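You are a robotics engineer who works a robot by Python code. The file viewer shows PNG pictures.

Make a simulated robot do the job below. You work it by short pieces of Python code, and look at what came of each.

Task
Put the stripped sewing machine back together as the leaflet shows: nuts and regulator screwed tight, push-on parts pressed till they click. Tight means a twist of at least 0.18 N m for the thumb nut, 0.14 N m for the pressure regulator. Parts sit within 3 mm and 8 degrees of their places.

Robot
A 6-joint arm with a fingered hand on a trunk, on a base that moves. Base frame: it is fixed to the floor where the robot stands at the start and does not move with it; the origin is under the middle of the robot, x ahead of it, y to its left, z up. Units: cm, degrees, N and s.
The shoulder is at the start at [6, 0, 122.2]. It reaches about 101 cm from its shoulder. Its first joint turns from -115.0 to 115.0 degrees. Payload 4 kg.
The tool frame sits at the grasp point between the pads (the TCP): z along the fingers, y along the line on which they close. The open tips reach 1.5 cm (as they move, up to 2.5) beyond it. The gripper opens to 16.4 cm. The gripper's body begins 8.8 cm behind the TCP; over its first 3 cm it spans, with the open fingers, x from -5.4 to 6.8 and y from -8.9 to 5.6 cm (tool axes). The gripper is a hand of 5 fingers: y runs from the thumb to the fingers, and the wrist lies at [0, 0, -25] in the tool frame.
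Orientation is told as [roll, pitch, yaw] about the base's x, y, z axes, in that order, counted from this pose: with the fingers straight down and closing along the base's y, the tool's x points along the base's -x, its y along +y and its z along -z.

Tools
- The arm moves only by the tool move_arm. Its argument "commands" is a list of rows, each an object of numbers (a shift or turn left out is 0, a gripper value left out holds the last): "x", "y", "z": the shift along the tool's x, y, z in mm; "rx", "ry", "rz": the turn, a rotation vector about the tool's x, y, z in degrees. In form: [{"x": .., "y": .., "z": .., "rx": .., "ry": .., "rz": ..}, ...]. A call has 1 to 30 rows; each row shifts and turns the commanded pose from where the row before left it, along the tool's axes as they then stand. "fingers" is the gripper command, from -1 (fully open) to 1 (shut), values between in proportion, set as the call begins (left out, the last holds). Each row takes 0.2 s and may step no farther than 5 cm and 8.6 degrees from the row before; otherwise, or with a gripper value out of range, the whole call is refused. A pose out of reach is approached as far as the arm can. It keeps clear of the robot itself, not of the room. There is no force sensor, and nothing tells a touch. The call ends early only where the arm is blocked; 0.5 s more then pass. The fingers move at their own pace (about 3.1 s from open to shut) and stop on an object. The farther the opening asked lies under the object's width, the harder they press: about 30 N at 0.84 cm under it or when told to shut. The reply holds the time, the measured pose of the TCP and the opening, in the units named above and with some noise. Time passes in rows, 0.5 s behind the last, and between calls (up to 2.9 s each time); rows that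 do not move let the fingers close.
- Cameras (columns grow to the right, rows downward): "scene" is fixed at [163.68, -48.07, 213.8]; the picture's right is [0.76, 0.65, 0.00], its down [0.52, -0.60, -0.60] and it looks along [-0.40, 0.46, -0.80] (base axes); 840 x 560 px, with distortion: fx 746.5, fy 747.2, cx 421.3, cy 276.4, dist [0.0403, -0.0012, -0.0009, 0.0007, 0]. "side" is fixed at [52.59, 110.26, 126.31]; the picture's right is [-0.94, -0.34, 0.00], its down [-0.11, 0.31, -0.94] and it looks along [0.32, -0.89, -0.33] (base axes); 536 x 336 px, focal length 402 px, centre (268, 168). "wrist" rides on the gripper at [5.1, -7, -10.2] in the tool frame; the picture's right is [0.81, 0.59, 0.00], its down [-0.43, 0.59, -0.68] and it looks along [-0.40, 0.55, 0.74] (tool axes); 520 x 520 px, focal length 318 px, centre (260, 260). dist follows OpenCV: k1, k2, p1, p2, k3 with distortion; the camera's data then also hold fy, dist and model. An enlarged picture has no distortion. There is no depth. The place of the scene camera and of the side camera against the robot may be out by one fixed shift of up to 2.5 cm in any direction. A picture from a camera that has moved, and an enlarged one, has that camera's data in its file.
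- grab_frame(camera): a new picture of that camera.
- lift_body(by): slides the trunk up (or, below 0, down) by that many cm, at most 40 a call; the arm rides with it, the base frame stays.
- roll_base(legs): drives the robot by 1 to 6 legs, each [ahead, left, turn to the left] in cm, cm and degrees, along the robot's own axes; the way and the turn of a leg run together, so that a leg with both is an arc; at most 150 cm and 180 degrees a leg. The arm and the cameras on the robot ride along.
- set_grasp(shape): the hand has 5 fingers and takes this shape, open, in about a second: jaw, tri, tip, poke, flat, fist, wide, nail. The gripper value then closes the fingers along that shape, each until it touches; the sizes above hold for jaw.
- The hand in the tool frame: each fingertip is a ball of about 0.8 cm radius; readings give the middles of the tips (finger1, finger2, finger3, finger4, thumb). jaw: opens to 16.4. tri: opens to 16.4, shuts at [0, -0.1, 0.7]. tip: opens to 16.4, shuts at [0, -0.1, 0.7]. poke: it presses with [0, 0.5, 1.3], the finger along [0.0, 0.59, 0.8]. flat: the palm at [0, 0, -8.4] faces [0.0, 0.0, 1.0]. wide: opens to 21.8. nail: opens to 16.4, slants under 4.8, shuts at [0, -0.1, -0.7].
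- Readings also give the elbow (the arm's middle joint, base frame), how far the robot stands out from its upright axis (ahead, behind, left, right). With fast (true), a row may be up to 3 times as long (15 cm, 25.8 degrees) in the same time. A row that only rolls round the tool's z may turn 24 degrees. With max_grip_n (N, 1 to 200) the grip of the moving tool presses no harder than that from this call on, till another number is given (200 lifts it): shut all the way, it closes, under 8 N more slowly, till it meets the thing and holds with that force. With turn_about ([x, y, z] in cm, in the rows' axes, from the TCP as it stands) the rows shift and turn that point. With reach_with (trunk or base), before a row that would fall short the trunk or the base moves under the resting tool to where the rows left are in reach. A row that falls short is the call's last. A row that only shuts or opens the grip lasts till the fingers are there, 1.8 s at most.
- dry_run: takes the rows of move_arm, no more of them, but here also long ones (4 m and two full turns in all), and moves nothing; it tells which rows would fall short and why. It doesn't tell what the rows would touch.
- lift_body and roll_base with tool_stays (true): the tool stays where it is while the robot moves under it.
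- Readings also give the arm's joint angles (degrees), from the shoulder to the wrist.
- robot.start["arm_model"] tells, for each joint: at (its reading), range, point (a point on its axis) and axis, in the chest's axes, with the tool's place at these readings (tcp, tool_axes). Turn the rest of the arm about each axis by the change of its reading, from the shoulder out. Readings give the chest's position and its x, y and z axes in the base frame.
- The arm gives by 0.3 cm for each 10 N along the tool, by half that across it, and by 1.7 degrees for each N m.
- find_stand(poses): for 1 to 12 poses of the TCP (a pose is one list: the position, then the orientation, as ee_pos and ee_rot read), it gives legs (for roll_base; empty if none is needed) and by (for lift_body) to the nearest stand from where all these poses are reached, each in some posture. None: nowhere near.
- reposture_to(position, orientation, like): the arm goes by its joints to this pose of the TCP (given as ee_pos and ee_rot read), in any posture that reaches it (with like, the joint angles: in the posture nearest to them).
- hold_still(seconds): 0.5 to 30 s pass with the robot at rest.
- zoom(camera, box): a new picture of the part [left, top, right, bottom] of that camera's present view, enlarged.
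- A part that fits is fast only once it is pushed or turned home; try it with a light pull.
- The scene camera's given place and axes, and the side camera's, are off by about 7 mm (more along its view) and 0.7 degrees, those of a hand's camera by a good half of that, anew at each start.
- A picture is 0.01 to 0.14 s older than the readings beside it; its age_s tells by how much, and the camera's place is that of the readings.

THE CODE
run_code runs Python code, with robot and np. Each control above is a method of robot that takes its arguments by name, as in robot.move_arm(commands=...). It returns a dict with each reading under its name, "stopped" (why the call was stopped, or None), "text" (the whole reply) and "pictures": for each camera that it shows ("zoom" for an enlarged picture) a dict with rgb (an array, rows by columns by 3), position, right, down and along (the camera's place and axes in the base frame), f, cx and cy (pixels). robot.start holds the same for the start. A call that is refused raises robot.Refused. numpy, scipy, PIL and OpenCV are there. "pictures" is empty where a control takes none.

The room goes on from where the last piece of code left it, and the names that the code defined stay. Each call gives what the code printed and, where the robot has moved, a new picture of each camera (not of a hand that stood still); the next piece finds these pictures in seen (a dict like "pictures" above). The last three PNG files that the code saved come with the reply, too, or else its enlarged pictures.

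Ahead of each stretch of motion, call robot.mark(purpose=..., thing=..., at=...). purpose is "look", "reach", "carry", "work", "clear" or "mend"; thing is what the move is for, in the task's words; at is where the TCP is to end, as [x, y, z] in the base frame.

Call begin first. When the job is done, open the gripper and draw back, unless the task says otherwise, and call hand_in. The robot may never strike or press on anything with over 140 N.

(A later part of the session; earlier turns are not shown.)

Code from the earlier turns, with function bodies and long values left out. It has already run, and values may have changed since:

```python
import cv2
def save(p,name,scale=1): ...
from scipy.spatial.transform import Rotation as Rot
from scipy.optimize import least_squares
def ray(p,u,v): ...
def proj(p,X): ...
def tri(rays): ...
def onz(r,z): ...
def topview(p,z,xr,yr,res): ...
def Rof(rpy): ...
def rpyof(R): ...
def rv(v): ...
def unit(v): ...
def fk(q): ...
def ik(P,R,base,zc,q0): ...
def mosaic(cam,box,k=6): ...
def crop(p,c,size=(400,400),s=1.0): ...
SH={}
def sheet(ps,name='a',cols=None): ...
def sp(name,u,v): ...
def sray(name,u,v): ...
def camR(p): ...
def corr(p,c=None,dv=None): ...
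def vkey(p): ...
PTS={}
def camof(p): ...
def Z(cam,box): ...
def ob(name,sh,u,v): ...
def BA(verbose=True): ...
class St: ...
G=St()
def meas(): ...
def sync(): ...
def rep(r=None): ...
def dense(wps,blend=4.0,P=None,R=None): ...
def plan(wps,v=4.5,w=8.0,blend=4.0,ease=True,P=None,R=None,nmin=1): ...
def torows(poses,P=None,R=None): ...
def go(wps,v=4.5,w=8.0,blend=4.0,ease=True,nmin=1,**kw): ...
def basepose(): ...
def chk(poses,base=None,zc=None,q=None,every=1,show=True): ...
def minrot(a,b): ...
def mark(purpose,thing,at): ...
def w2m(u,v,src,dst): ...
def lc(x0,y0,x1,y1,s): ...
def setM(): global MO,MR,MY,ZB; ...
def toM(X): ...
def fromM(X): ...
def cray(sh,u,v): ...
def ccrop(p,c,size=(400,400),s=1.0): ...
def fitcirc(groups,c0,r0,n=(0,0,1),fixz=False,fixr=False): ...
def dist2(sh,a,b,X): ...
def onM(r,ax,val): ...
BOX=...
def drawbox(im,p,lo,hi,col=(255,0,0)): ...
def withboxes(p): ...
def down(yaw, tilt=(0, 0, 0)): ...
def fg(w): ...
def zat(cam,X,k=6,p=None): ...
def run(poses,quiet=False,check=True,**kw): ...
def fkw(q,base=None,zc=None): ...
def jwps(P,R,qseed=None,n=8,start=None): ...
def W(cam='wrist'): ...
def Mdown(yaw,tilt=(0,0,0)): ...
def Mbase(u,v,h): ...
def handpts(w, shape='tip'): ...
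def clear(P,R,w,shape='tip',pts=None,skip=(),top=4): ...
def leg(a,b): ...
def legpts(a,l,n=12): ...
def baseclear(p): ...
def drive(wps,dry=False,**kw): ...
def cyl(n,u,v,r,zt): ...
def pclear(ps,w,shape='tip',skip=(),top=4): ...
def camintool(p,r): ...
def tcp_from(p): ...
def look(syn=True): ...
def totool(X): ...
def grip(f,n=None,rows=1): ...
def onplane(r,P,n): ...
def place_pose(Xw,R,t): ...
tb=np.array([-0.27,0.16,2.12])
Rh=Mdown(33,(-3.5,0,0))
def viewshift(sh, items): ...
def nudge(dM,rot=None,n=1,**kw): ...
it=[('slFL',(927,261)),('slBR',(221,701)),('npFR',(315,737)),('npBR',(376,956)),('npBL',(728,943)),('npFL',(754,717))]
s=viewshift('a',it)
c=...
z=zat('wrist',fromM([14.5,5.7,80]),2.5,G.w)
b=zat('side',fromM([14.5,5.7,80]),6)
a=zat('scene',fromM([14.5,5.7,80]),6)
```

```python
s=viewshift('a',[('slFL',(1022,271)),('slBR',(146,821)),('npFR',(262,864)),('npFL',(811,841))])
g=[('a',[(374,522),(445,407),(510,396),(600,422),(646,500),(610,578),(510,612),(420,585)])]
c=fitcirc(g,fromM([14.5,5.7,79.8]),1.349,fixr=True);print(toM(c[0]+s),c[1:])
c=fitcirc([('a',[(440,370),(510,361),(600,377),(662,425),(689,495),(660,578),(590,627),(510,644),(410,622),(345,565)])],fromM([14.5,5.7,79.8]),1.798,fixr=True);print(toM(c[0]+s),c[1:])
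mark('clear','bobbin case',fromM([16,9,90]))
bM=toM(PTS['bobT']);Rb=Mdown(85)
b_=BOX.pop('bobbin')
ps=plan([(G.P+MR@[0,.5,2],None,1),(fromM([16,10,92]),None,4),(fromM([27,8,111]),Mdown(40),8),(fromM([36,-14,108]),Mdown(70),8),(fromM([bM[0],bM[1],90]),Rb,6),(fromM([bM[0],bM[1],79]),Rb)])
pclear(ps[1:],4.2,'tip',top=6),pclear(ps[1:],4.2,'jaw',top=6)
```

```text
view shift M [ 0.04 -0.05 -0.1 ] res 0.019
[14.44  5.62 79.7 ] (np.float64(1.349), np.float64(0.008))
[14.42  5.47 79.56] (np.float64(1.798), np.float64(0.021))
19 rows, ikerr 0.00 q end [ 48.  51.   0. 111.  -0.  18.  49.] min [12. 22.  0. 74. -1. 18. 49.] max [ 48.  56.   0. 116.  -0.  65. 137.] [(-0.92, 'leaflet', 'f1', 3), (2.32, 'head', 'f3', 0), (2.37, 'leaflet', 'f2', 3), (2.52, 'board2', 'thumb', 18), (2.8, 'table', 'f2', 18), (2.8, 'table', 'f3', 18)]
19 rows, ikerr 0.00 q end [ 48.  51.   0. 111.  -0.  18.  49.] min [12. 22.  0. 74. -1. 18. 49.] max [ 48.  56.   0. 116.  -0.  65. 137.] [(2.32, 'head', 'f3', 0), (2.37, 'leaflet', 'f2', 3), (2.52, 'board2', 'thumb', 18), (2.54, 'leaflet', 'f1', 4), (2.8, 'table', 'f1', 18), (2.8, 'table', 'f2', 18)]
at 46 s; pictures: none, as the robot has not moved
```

```python
ps=plan([(G.P+MR@[0,.5,2],None,1),(fromM([14.5,9.5,92]),None,4),(fromM([15,9,112]),Mdown(45),7),(fromM([34,-17,111]),Mdown(75),9),(fromM([bM[0],bM[1],90]),Rb,6),(fromM([bM[0],bM[1],78.6]),Rb)])
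if min(pclear(ps[1:],4.2,'tip'),pclear(ps[1:],4.2,'jaw'))>1:
    mark('reach','bobbin',fromM([bM[0],bM[1],76.5]));run(ps);look(False)
    z=zat('wrist',PTS['bobT'],3,G.w);a=zat('scene',fromM([14.5,5.7,80]),6);b=zat('side',fromM([14.5,5.7,80]),6);sheet([crop(z,(260,260),(780,780),1.5)],'a');sheet([crop(b,(268,168),(700,450),2.5),crop(a,(420,280),(600,450),2)],'b')
```

```text
21 rows, ikerr 0.00 q end [ 48.  52.   0. 111.  -0.  17.  49.] min [11. 14.  0. 76. -1. 17. 49.] max [ 48.  56.   0. 118.  -0.  65. 138.] [(2.05, 'head', 'f3', 0), (2.19, 'board2', 'thumb', 20), (2.4, 'table', 'f2', 20), (2.4, 'table', 'f3', 20)]
21 rows, ikerr 0.00 q end [ 48.  52.   0. 111.  -0.  17.  49.] min [11. 14.  0. 76. -1. 17. 49.] max [ 48.  56.   0. 118.  -0.  65. 138.] [(2.05, 'head', 'f3', 0), (2.19, 'board2', 'thumb', 20), (2.4, 'table', 'f1', 20), (2.4, 'table', 'f2', 20)]
t 51.5 pos [138.78   4.35  78.61] rot [-0.2, 0.2, -89.9] w 4.09 err [0.05 0.05 0.01] [ 0.2   0.2  -0.15] q [48.3, 51.7, 0.0, 110.7, 1.0, 17.5, 47.7] stop None
  true M [ 37.63 -20.97  78.46] z-axis [-0.004, 0.007, -1.0] yaw 84.8 dev [-0.04  0.08 -0.14] [ 0.38  0.22 -0.2 ] w 4.09
at 52 s; pictures: scene, wrist, side, a.png, b.png
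```

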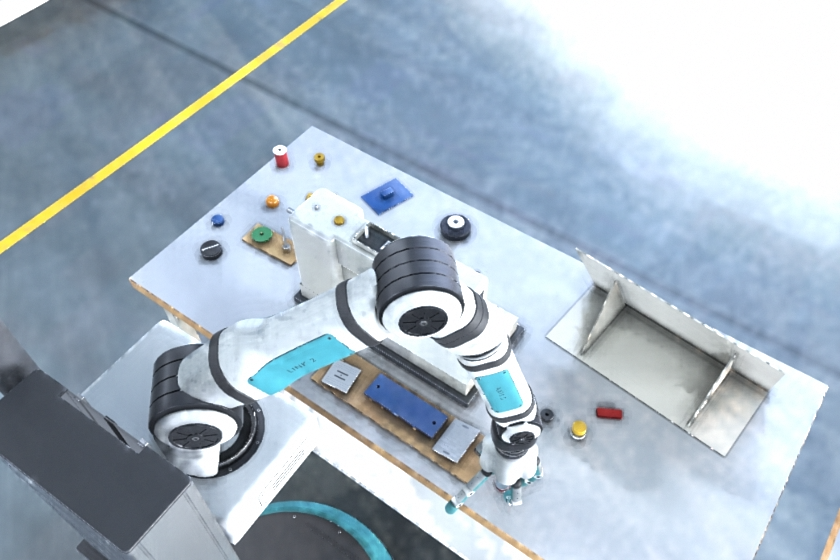

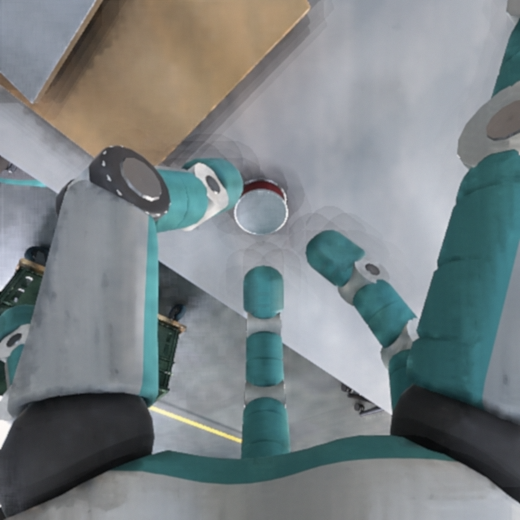

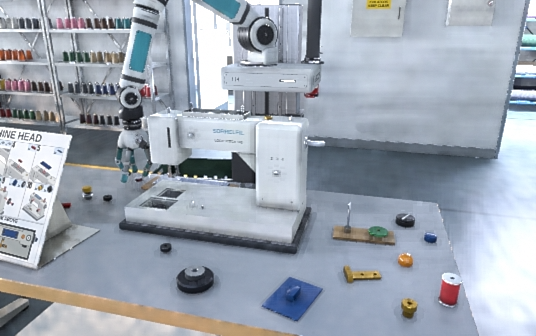

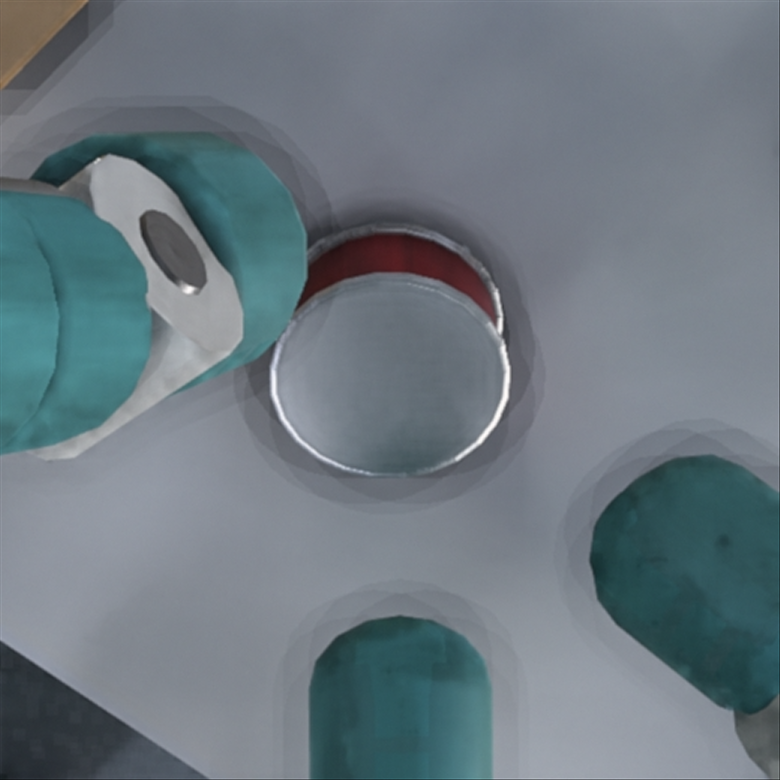

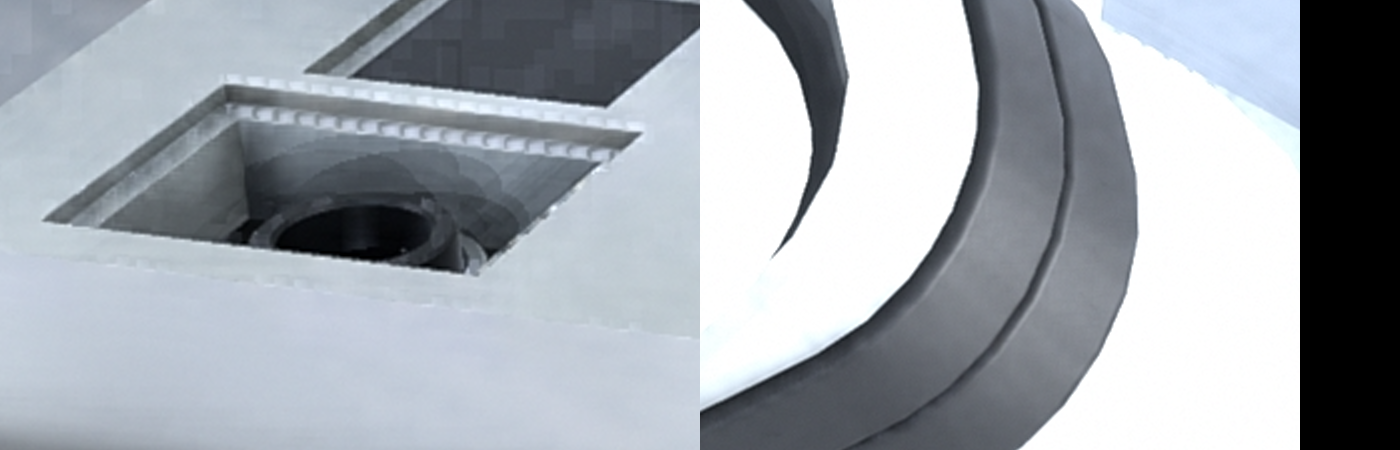

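```python
c=fitcirc([('b',[(272,240),(300,215),(360,203),(415,210),(433,228),(400,252)])],fromM([14.45,5.62,79.7]),1.349,fixr=True,fixz=True);print('case (side)',toM(c[0]),c[1:])
c=fitcirc([('a',[(271,378),(305,304),(392,273),(478,303),(510,375),(476,446),(390,476),(304,445)])],PTS['bobT'],1.25,fixz=True);print(toM(c[0]),c[1:],toM(PTS['bobT']),totool(c[0]))
c3=fitcirc([('a',[(310,250),(350,229),(392,223),(440,232),(480,262),(503,315)])],PTS['bobT']-[0,0,1],c[1],fixr=True);print('bottom',toM(c3[0]))
```

```text
case (side) [14.65  5.43 79.7 ] (np.float64(1.349), np.float64(0.041))
[ 37.59 -20.96  75.92] (np.float64(1.29), np.float64(0.014)) [ 37.68 -21.05  75.92] [-0.01 -0.04  2.53]
bottom [ 37.59 -20.98  74.83]
at 52 s; pictures: none, as the robot has not moved
```

```python
Rb=rv([0,0,52])@Rh
Pb=place_pose(fromM([37.62,-21.0,75.92]),Rb,[-0.1,0.05,0.62])
go([(Pb+[0,0,.05],Rb)],v=1,w=3,quiet=True);grip(1,8);look(False)
mark('carry','bobbin',fromM([14.6,6,82.3]))
go([(G.P+[0,0,2.5],None)],v=.9,ease=False,quiet=True);look(False);print(G.r['fingertips'])
z=zat('wrist',G.aP-[0,0,.7],3.5,G.w);sheet([crop(z,(260,260),(780,780),1.5)],'a')
```

```text
w 2.2 [[10.97, -3.65, -0.81], [1.08, 1.55, 0.66], [-1.08, 1.49, 0.73], [-11.26, -3.58, -1.12], [0.0, -2.01, 0.73]] None 54.1
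  true M [ 37.34 -20.83  76.61] z-axis [0.044, -0.035, -0.998] yaw 84.9 dev [-0.21  0.05  0.03] [ 0.18  0.22 -0.08] w 2.2
  true M [ 37.48 -20.91  78.87] z-axis [0.048, -0.036, -0.998] yaw 84.9 dev [-0.07 -0.03 -0.21] [ 0.11  0.02 -0.07] w 2.03
[[9.3, -3.06, 0.48], [1.12, 1.58, 0.61], [-1.08, 1.49, 0.73], [-9.3, -2.96, 0.31], [-0.04, -1.78, 0.65]]
at 55 s; pictures: scene, wrist, side, a.png
```

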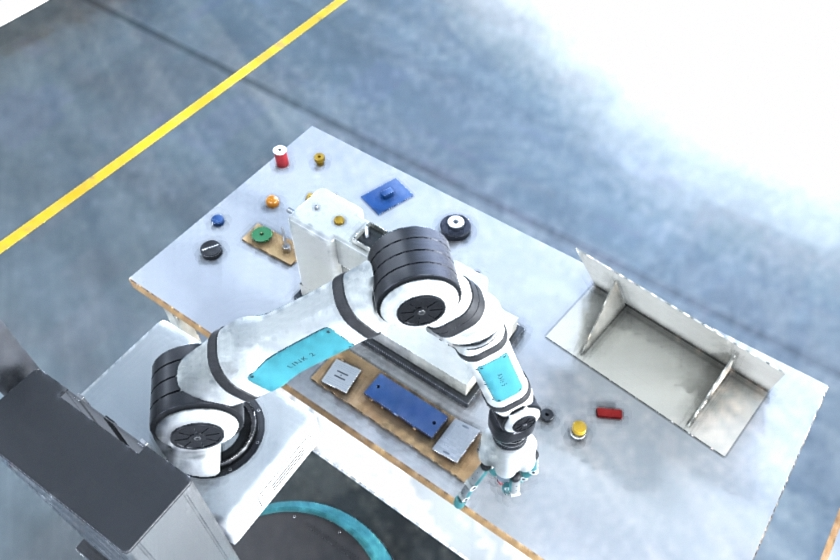

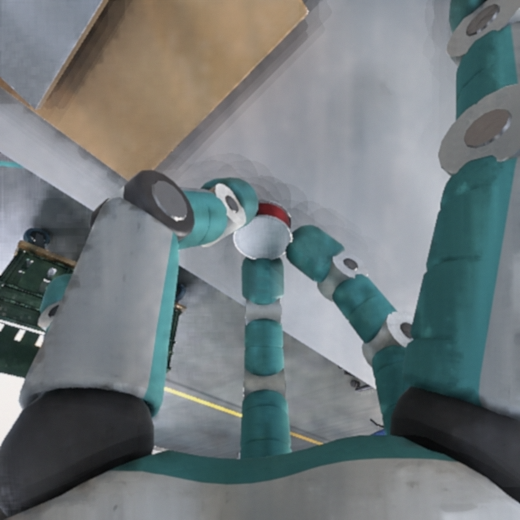

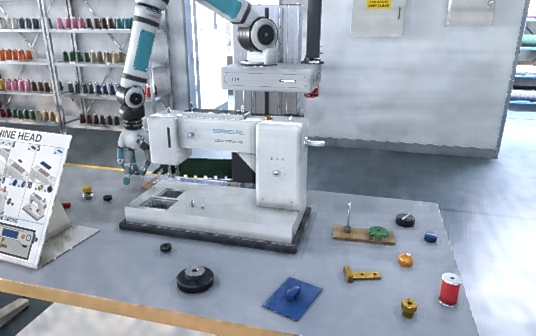

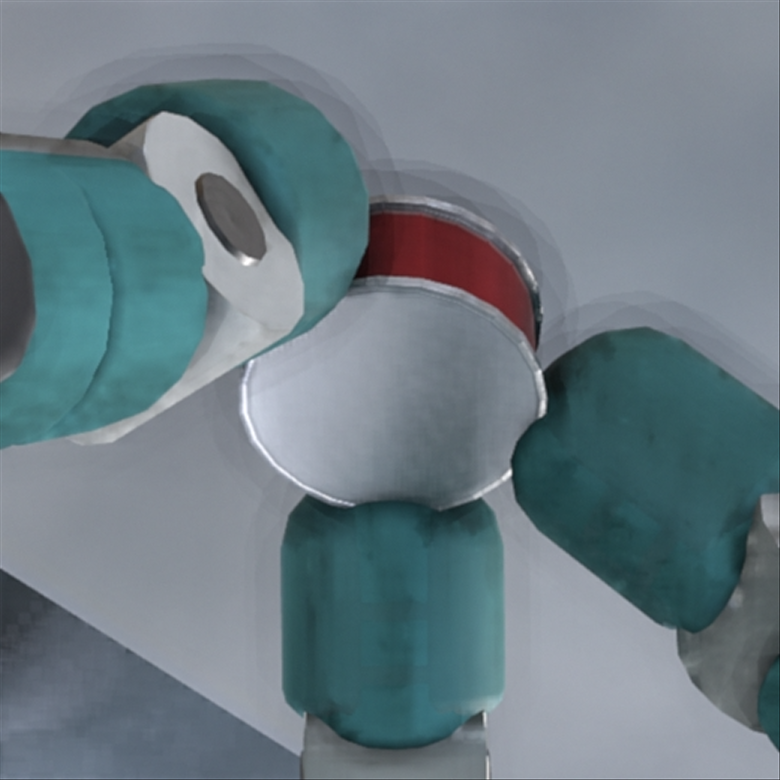

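```python
def blend(k=.4):
    G.P=G.P+(G.aP-G.P)*k;G.R=Rot.from_rotvec(Rot.from_matrix(G.aR@G.R.T).as_rotvec()*k).as_matrix()@G.R
blend(.4)
Pf=place_pose(fromM([14.48,5.66,80.45]),Rh,[0,0.1,1.85]);print(toM(Pf))
ps=plan([(fromM([37,-20,108]),Mdown(80),8),(fromM([20,2,114]),Mdown(55),8),(fromM([14.8,10.5,108]),Mdown(36,(-3,0,0)),6),(fromM([14.5,9,94]),Rh,5),(Pf+MR@[0,.6,2.4],Rh,1),(Pf+MR@[0,.2,1.4],Rh)],v=4)
if min(pclear(ps,2.4),pclear(ps,2.4,'jaw'))>.6:
    run(ps);look(False);print(G.r['fingertips'])
    z=zat('wrist',fromM([14.5,5.0,81]),2.1,G.w);sheet([crop(z,(260,260),(1040,1040),2)],'a')
```

```text
[14.43  5.86 82.29]
24 rows, ikerr 0.00 q end [ 11.  59.   0.  81.  -1.  44. 138.] min [ 11.  15.   0.  74. -10.  20.  55.] max [ 46.  59.   0. 117.  -0.  67. 138.] [(0.43, 'head', 'f3', 23), (0.77, 'foot', 'f3', 23), (0.96, 'head', 'palm', 23), (1.16, 'bed', 'thumb', 23)]
24 rows, ikerr 0.00 q end [ 11.  59.   0.  81.  -1.  44. 138.] min [ 11.  15.   0.  74. -10.  20.  55.] max [ 46.  59.   0. 117.  -0.  67. 138.] [(0.43, 'head', 'f3', 23), (0.77, 'foot', 'f3', 23), (0.96, 'head', 'palm', 23), (1.16, 'bed', 'thumb', 23)]
at 55 s; pictures: none, as the robot has not moved
```

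```python
ps=plan([(fromM([37,-20,108]),Mdown(80),8),(fromM([20,2,114]),Mdown(55),8),(fromM([14.8,10.5,108]),Mdown(36,(-3,0,0)),6),(fromM([14.5,9,94]),Rh,5),(Pf+MR@[0,1.1,2.6],Rh,1),(Pf+MR@[0,.6,1.4],Rh)],v=4)
if min(pclear(ps,2.4),pclear(ps,2.4,'jaw'))>.6:
    run(ps);look(False);print(G.r['fingertips'])
    z=zat('wrist',fromM([14.5,5.0,81]),2.1,G.w);sheet([crop(z,(260,260),(1040,1040),2)],'a')
```

```text
24 rows, ikerr 0.00 q end [ 11.  59.   0.  80.  -1.  44. 138.] min [ 11.  15.   0.  74. -10.  20.  55.] max [ 46.  59.   0. 117.  -0.  67. 138.] [(0.82, 'head', 'f3', 23), (1.16, 'bed', 'thumb', 23), (1.17, 'foot', 'f3', 23), (1.31, 'bed', 'f2', 23)]
24 rows, ikerr 0.00 q end [ 11.  59.   0.  80.  -1.  44. 138.] min [ 11.  15.   0.  74. -10.  20.  55.] max [ 46.  59.   0. 117.  -0.  67. 138.] [(0.82, 'head', 'f3', 23), (1.16, 'bed', 'thumb', 23), (1.17, 'bed', 'f1', 23), (1.17, 'foot', 'f3', 23)]
t 61.2 pos [113.42  29.55  83.8 ] rot [3.0, -1.9, -141.6] w 2.08 err [ 0.36 -0.02  0.11] [-0.05 -0.04  0.2 ] q [11.5, 59.0, 0.0, 80.4, -0.8, 43.9, 137.7] stop None
  true M [14.62  6.48 83.48] z-axis [0.001, -0.06, -0.998] yaw 33.1 dev [ 0.19  0.03 -0.21] [ 0.08 -0.03  0.19] w 2.08
[[9.0, -2.95, 0.5], [1.12, 1.58, 0.61], [-1.08, 1.49, 0.73], [-8.83, -2.84, 0.52], [0.03, -1.8, 0.59]]
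at 61 s; pictures: scene, wrist, side, a.png
```

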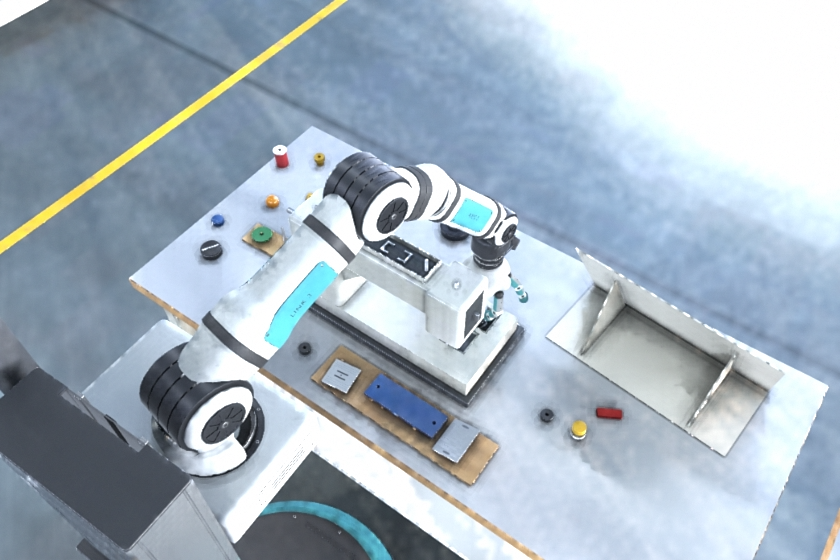

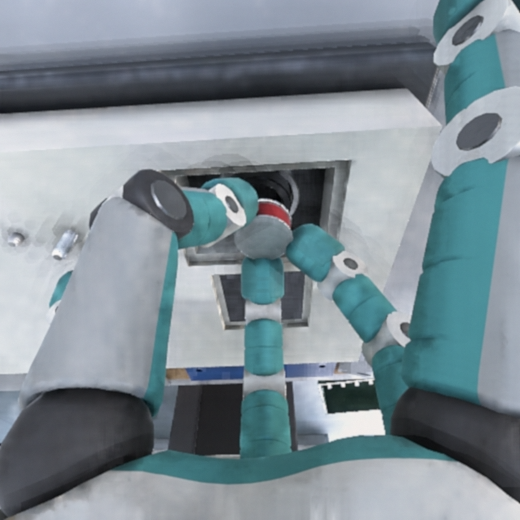

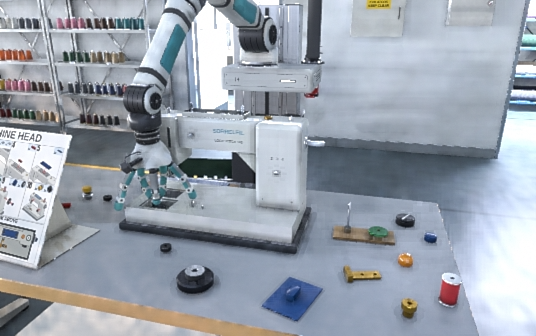

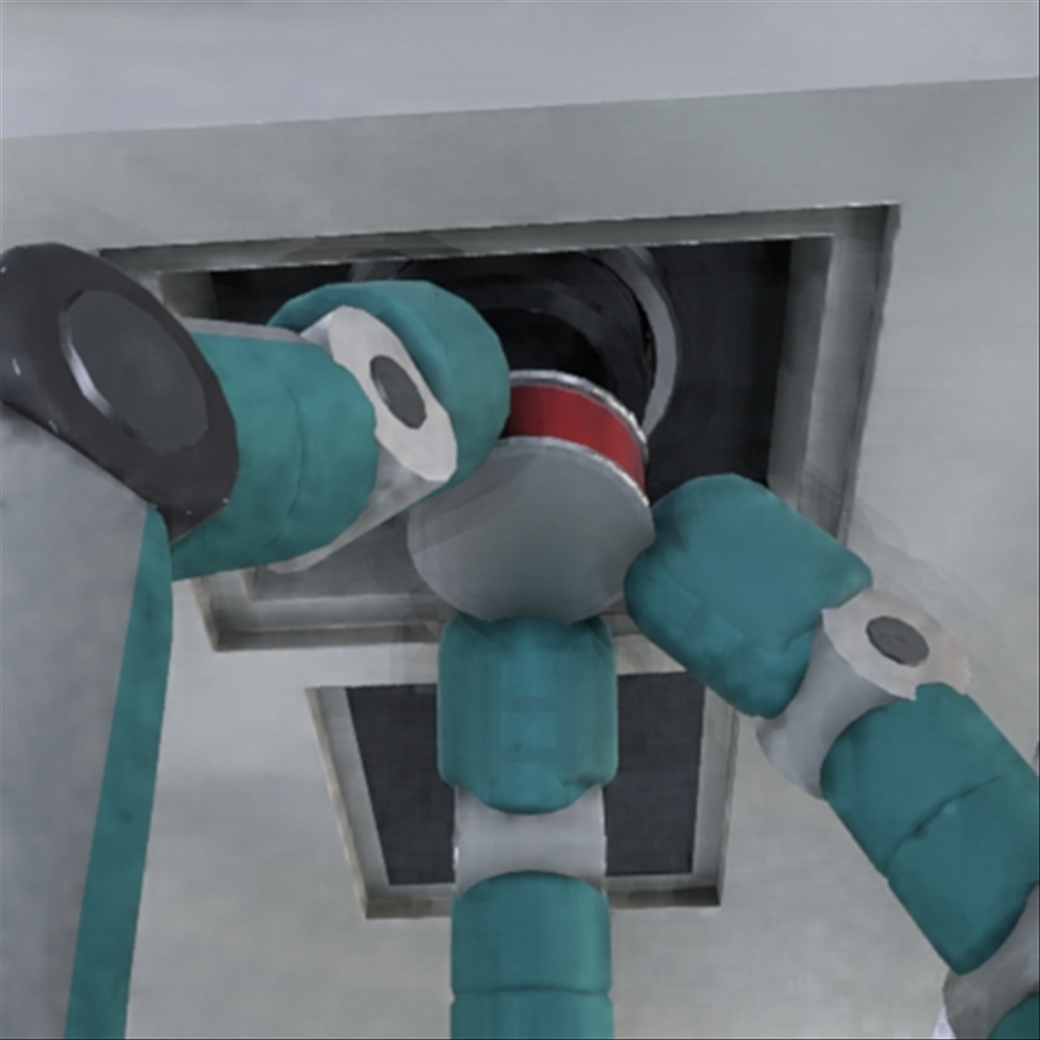

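```python
it=[('slFL',(902,203)),('slBR',(216,650)),('npFR',(306,688)),('npBR',(365,919)),('npBL',(720,906))]
s=viewshift('a',it)
for n,a in it: ob(n,'a',*a)
ob('slFR','a',96,249)
X=fromM([14.6,6.3,82]);z=zat('wrist',X,5,G.w);z['rgb']=(255*(z['rgb']/255.)**.6).astype(np.uint8)
b=zat('side',X,6);a=zat('scene',X,6);sheet([crop(z,(260,260),(900,900),1.73)],'a');sheet([ccrop(b,X,(750,600),4),ccrop(a,X,(750,600),3.5)],'b')
```

```text
view shift M [ 0.08 -0.19  0.03] res 0.017
at 61 s; pictures: a.png, b.png
```

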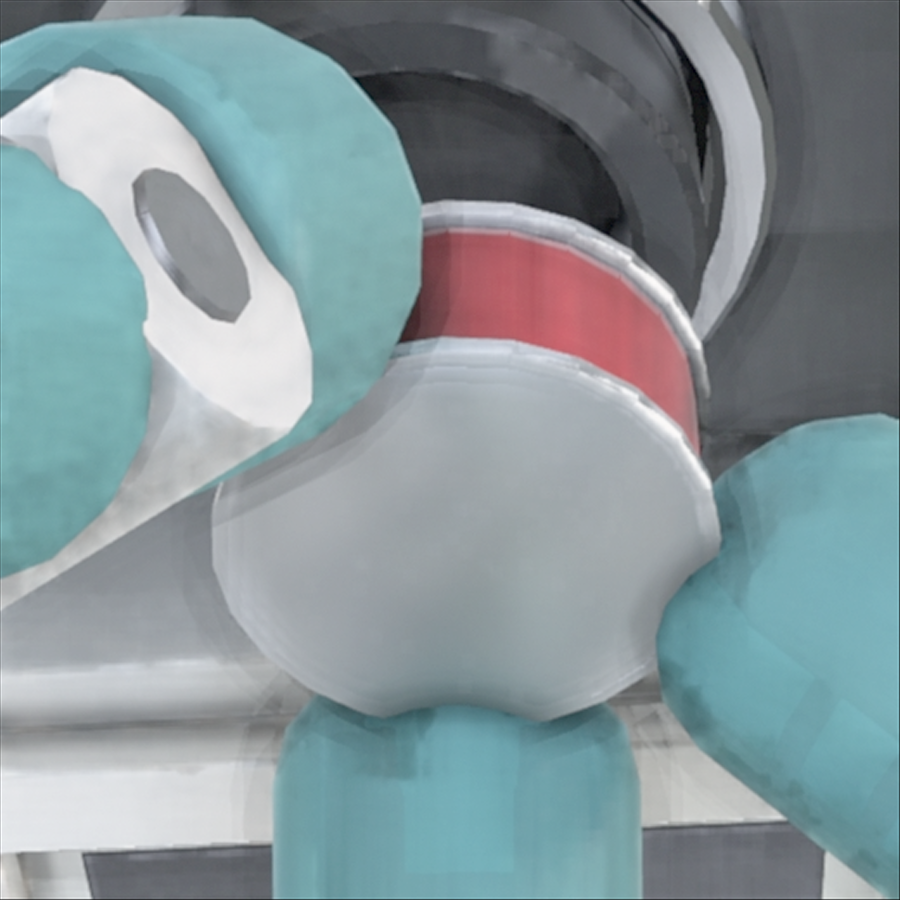

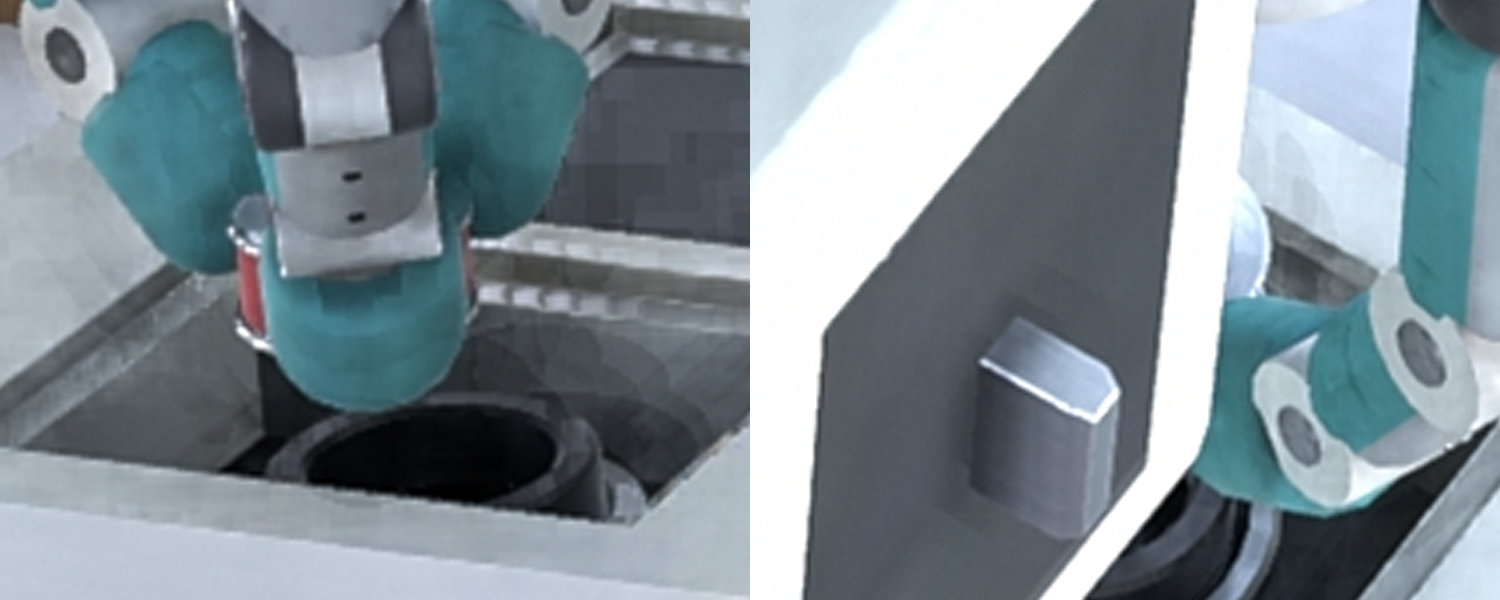

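```python
G.s=np.zeros(3)
def cray(sh,u,v):
    p,uu,vv=sp(sh,u,v);o,d=ray(p if p.get('corr') else corr(p),uu,vv)
    if p.get('cam')=='wrist' and np.allclose(p['position'],G.w['position']): o=o+G.s
    return o,d
def look(syn=False):
    G.w=W();G.aP,G.aR=tcp_from(G.w);G.s=np.zeros(3)
    e=toM(G.aP)-toM(G.P);a=np.degrees(Rot.from_matrix(G.aR@G.R.T).as_rotvec())@MR
    print('  true M',toM(G.aP),'z-axis',(G.aR[:,2]@MR).round(3).tolist(),'yaw %.1f'%np.degrees(np.arctan2(*(G.aR[:,0]@MR)[1::-1])),'dev',e,a,'w',G.r['width'])
    if syn: G.P,G.R=G.aP,G.aR
    return G.w
def fixview(sh,items,add=True):
    G.aP=G.aP-G.s;G.s=np.zeros(3);G.s=viewshift(sh,items);G.aP=G.aP+G.s;print('  tcp',toM(G.aP),'dev',toM(G.aP)-toM(G.P))
    if add:
        for n,a in items:
            if isinstance(n,str): ob(n,sh,*a)
def fitcyl(circles,c0,n0=(0,0,1),tiltsig=10,possig=5):
    # circles: (depth along -n, radius, [(sheet,[uv..])..])
    n0=unit(n0);e1=unit(np.cross(n0,[.3,.5,.1]));e2=np.cross(n0,e1);C=[(h,r,[cray(sh,*uv) for sh,uvs in g for uv in uvs]) for h,r,g in circles]
    def f(x):
        n=unit(n0+x[3]*e1+x[4]*e2);out=[]
        for h,r,rs in C:
            c=x[:3]-h*n;a1=unit(np.cross(n,e1));a2=np.cross(n,a1);t=np.linspace(0,2*np.pi,1441)[:,None];Q=c+r*(np.cos(t)*a1+np.sin(t)*a2)
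            for o,d in rs:
                X=o+d*((c-o)@n)/(d@n);dd=np.linalg.norm(np.cross(Q-o,d),axis=1);i=dd.argmin();tt=np.cross(n,Q[i]-c);w=unit(np.cross(tt,d));w=w*np.sign(w@(Q[i]-c));out.append((o-Q[i])@w/.015)
        return np.r_[out,np.degrees(x[3:])/tiltsig,(x[:3]-c0)/possig]
    s=least_squares(f,np.r_[c0,0,0],diff_step=None,loss='soft_l1');n=unit(n0+s.x[3]*e1+s.x[4]*e2);sd=np.sqrt(np.diag(np.linalg.inv(s.jac.T@s.jac)))
    print('  cyl top M',toM(s.x[:3]),'axis M',(n@MR).round(3).tolist(),'maxres %.3f'%(np.abs(s.fun[:-5]).max()*.015),'sd',sd[:3],np.degrees(sd[3:]));return s.x[:3],n
G.s=s;G.aP=G.aP+s
c,n=fitcyl([(0.04,1.28,[('a',[(212,535),(230,615),(280,676),(370,714),(560,718),(640,677),(720,535)]),('b',[(228,232),(1271,250)])]),(.1,1.28,[('a',[(700,460),(620,378),(520,341),(440,338)])]),(1.14,1.28,[('a',[(425,205),(470,201),(550,211),(630,254),(690,320),(708,390)]),('b',[(235,328),(477,310)])])],fromM([14.6,6.3,82.8]))
print(totool(c),'bottom',toM(c-1.2*n),totool(c-1.2*n))
cc,nn=fitcyl([(0,1.349,[('a',[(355,75),(440,73),(520,97),(590,150),(625,215)]),('b',[(308,470),(350,425),(440,406),(520,412),(555,440),(520,484)])])],fromM([14.5,5.6,79.7]),tiltsig=.5)
```

```text
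cyl top M [14.74  6.35 83.1 ] axis M [-0.031, 0.017, 0.999] maxres 0.067 sd [0.01 0.03 0.03] [0.92 0.64]
[ 0.08 -0.05  0.42] bottom [14.77  6.33 81.9 ] [ 0.14 -0.07  1.61]
  cyl top M [14.41  5.76 79.92] axis M [-0.002, -0.005, 1.0] maxres 0.034 sd [0.01 0.02 0.02] [0.36 0.47]
at 61 s; pictures: none, as the robot has not moved
```

```python
c1,n1=fitcyl([(0.04,1.29,[('a',[(212,535),(230,615),(280,676),(370,714),(560,718),(640,677),(720,535)])]),(.1,1.29,[('a',[(700,460),(620,378),(520,341),(440,338)])]),(1.14,1.29,[('a',[(425,205),(470,201),(550,211),(630,254),(690,320),(708,390)])])],fromM([14.6,6.3,82.8]))
print(totool(c1),'bottom',toM(c1-1.2*n1))
def gam(p,g=.6): o=dict(p);o['rgb']=(255*(p['rgb']/255.)**g).astype(np.uint8);return o
def ring(c,r,n=(0,0,1),k=48):
    n=unit(n);a1=unit(np.cross(n,[.3,.5,.1]));a2=np.cross(n,a1);t=np.linspace(0,2*np.pi,k,endpoint=False)[:,None];return np.array(c)+r*(np.cos(t)*a1+np.sin(t)*a2)
def dots(p,sets):
    o=dict(p);o['rgb']=p['rgb'].copy();q=corr(p)
    if p['cam']=='wrist' and np.allclose(p['position'],G.w['position']): q['position']=q['position']+G.s
    for X,col in zip(sets,[(255,0,0),(0,255,0),(255,255,0),(0,255,255),(255,0,255),(255,128,0)]*3):
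        for uv in np.atleast_2d(proj(q,X)):
            if np.abs(uv).max()<1e4: cv2.circle(o['rgb'],tuple(np.int32(uv*16)),20,col,-1,cv2.LINE_AA,4)
    return o
X=fromM([14.6,6,81.3]);sets=[ring(c1,1.29,n1),ring(c1-1.15*n1,1.29,n1),ring(fromM([14.43,5.68,79.8]),1.349),ring(fromM([14.49,5.7,79.0]),1.87)]
sheet([dots(gam(ccrop(b,X,(750,700),4.5)),sets),dots(gam(ccrop(a,X,(750,700),4.5)),sets)],'b');sheet([dots(SH['a'][0][0],sets)],'c')
```

```text
cyl top M [14.73  6.39 83.16] axis M [-0.028, 0.002, 1.0] maxres 0.048 sd [0.01 0.05 0.06] [0.94 0.59]
[ 0.1  -0.08  0.35] bottom [14.76  6.39 81.96]
at 61 s; pictures: b.png, c.png
```

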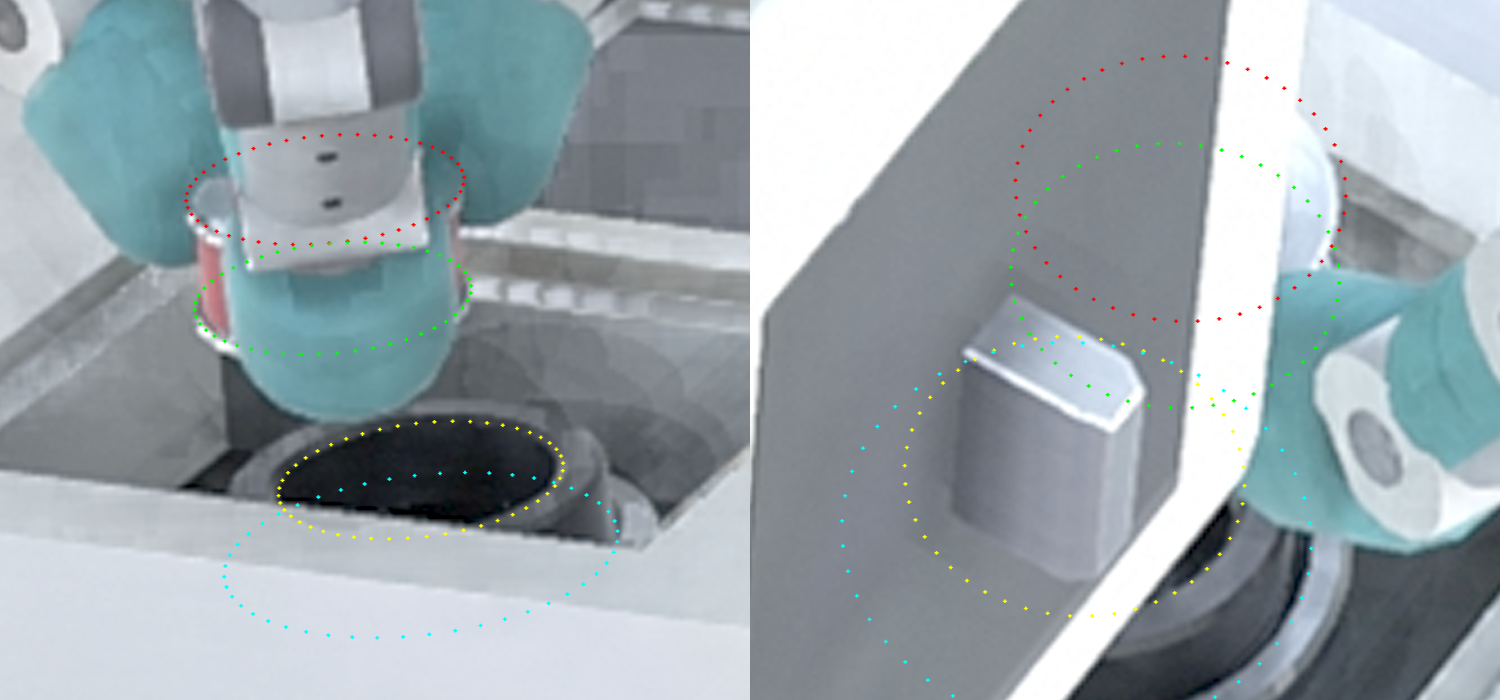

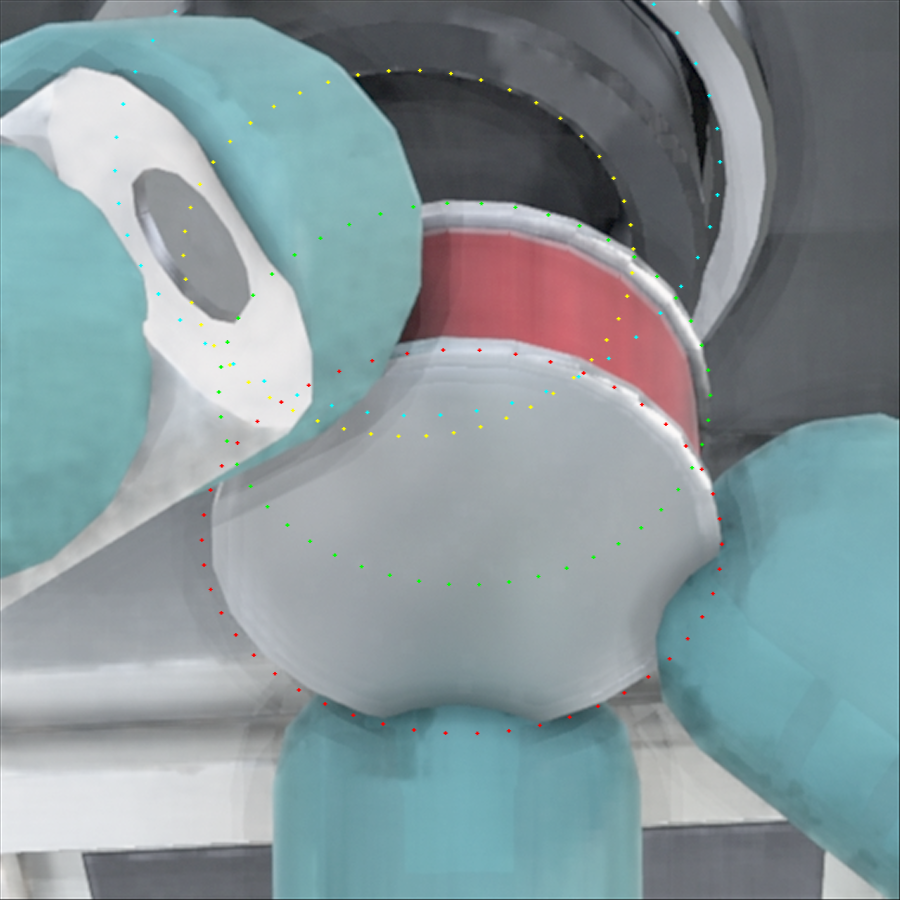

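```python
ct=fitcirc([('a',[(212,535),(230,615),(280,676),(370,714),(560,718),(640,677),(720,535),(700,460),(620,378),(520,341),(440,338)])],c1,1.29,fixr=True);print(toM(ct[0]),ct[1:],totool(ct[0]))
for zz in(1.0,1.1,1.2):
    cb=fitcirc([('a',[(425,205),(470,201),(550,211),(630,254),(690,320),(708,390)])],ct[0]-[0,0,zz],1.29,fixr=True,fixz=True);print(toM(cb[0]),cb[1:])
cb=fitcirc([('a',[(425,205),(470,201),(550,211),(630,254),(690,320),(708,390)])],ct[0]-[0,0,1.1],1.29,fixr=True,fixz=True)
sets=[ring(ct[0],1.29),ring(cb[0],1.29)]
sheet([dots(gam(ccrop(b,X,(750,500),4.5)),sets),dots(gam(ccrop(a,X,(750,500),4.5)),sets)],'b')
```

```text
[14.75  6.4  83.12] (np.float64(1.29), np.float64(0.031)) [ 0.12 -0.08  0.39]
[14.74  6.48 82.12] (np.float64(1.29), np.float64(0.012))
[14.75  6.41 82.02] (np.float64(1.29), np.float64(0.011))
[14.75  6.33 81.92] (np.float64(1.29), np.float64(0.012))
at 61 s; pictures: b.png
```

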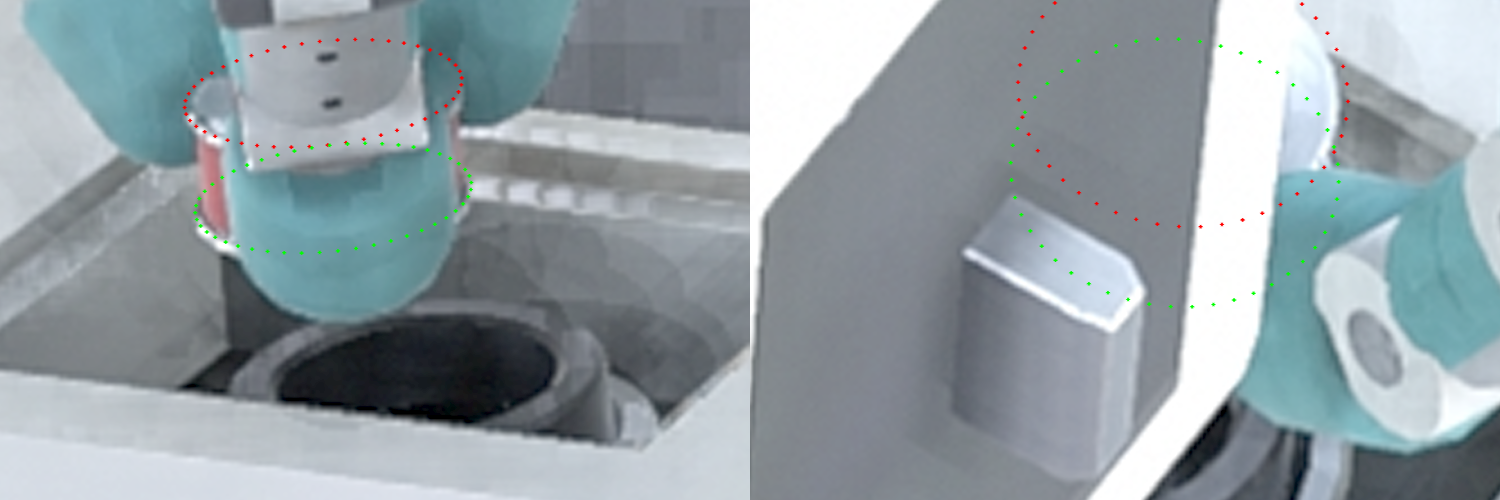

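```python
tbob=totool(fromM([14.73,6.29,82.99]));print(tbob)
blend(1);nudge([-.30,-.61,-1.3],n=3);look()
z=zat('wrist',fromM([14.5,5.0,81]),2.1,G.w);sheet([crop(z,(260,260),(1040,1040),2)],'a')
X=fromM([14.45,5.7,80.8]);b=zat('side',X,6);a=zat('scene',X,6)
```

```text
[ 0.05 -0.01  0.53]
  true M [14.38  5.78 82.42] z-axis [0.001, -0.061, -0.998] yaw 33.1 dev [-0.02  0.09  0.2 ] [-0.09 -0.02 -0.02] w 2.08
at 62 s; pictures: scene, wrist, side, a.png
```

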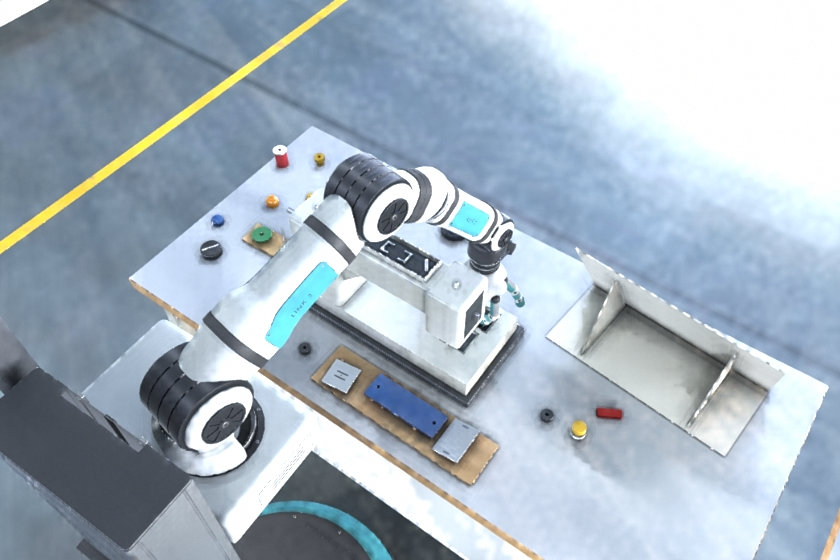

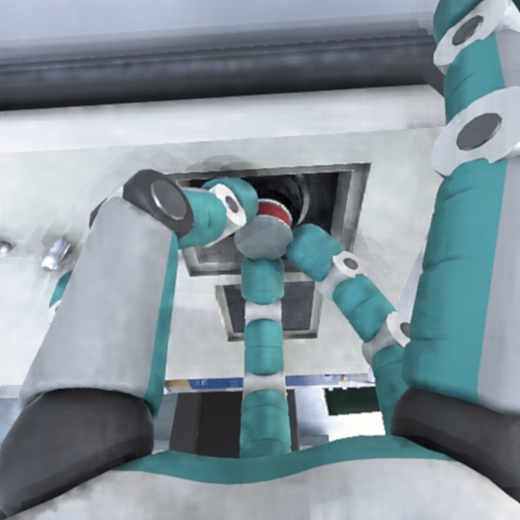

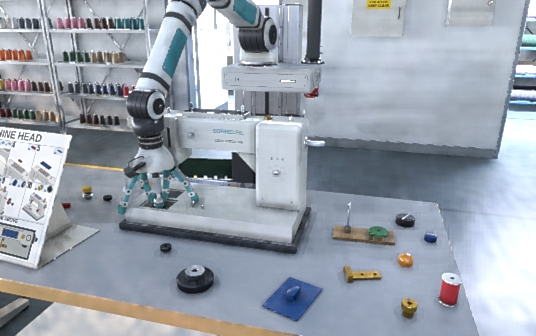

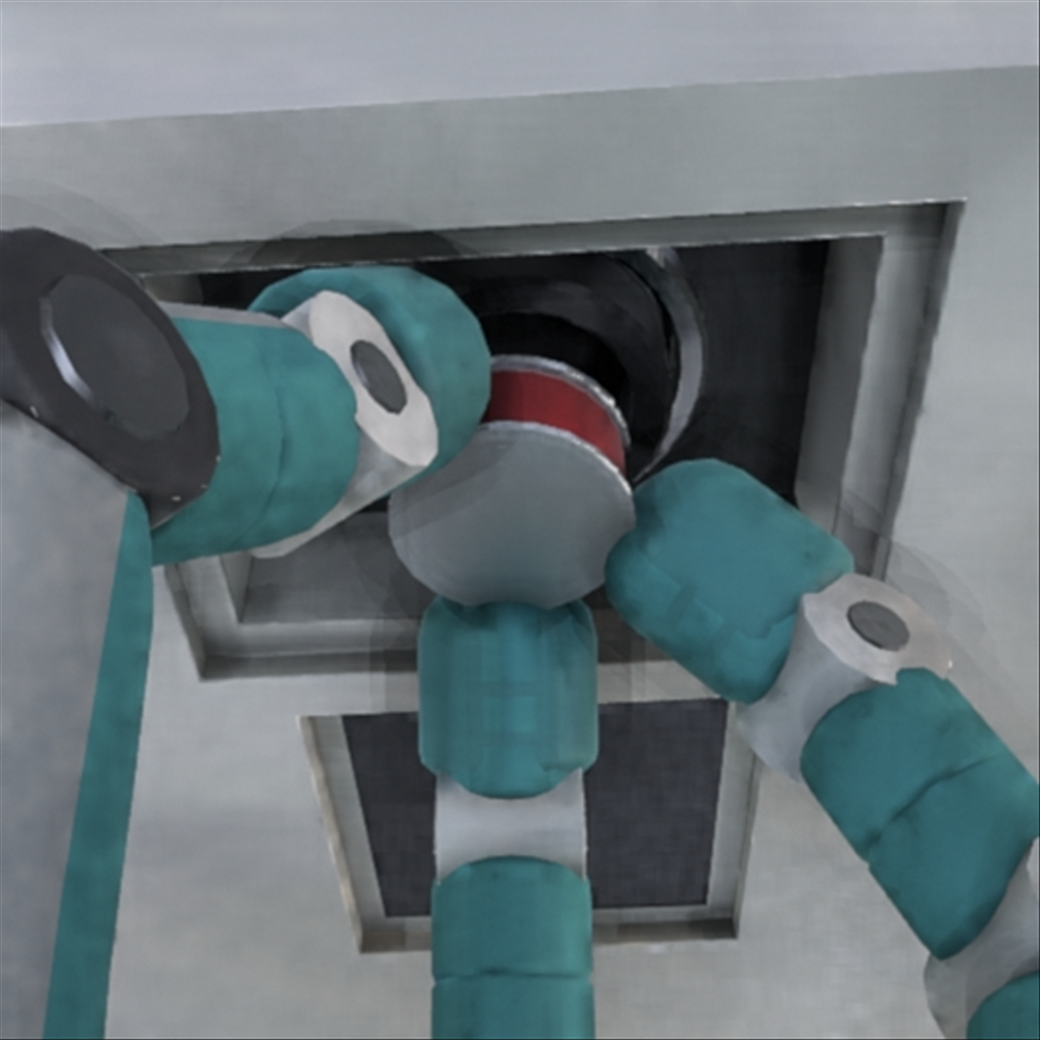

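```python
fixview('a',[('slFL',(966,200)),('slBR',(201,680)),('npFR',(298,716)),('npBR',(361,953)),('npBL',(737,938))])
c=G.aP+G.aR@tbob;print('bobbin top',toM(c))
sets=[ring(c,1.28),ring(c-[0,0,1.1],1.28),ring(fromM([14.43,5.68,79.8]),1.349)]
sheet([dots(gam(ccrop(b,X,(500,500),4)),sets),dots(gam(ccrop(a,X,(500,500),4)),sets),dots(gam(ccrop(z,X,(500,500),2.6)),sets)],'b')
```

```text
view shift M [-0.07 -0.06 -0.19] res 0.026
  tcp [14.3   5.72 82.23] dev [-0.09  0.04  0.01]
bobbin top [14.34  5.71 81.7 ]
at 62 s; pictures: b.png
```

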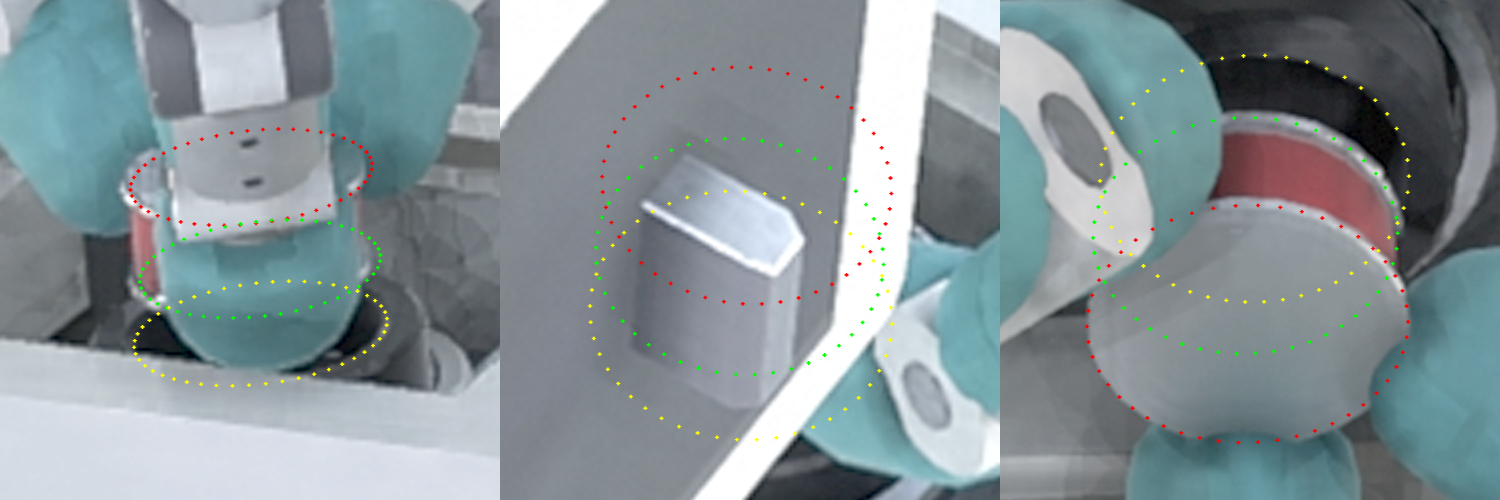

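```python
mark('clear','bobbin',G.P)
grip(fg(3.15));look()
X=fromM([14.45,5.7,80]);z=zat('wrist',X,3,G.w);b=zat('side',X,6);a=zat('scene',X,6)
sheet([gam(crop(z,(260,260),(780,780),1.5),.8)],'a');sheet([gam(ccrop(b,X,(600,400),3)),gam(ccrop(a,X,(600,400),3))],'b')
```

```text
w 3.08 [[9.0, -2.95, 0.5], [1.39, 1.93, 0.69], [-1.37, 1.9, 0.67], [-8.83, -2.84, 0.52], [-0.04, -2.23, 0.57]] None 63.6
  true M [14.35  5.89 82.29] z-axis [0.002, -0.065, -0.998] yaw 33.2 dev [-0.04  0.2   0.07] [-0.3  -0.1   0.05] w 3.08
at 64 s; pictures: scene, wrist, side, a.png, b.png
```

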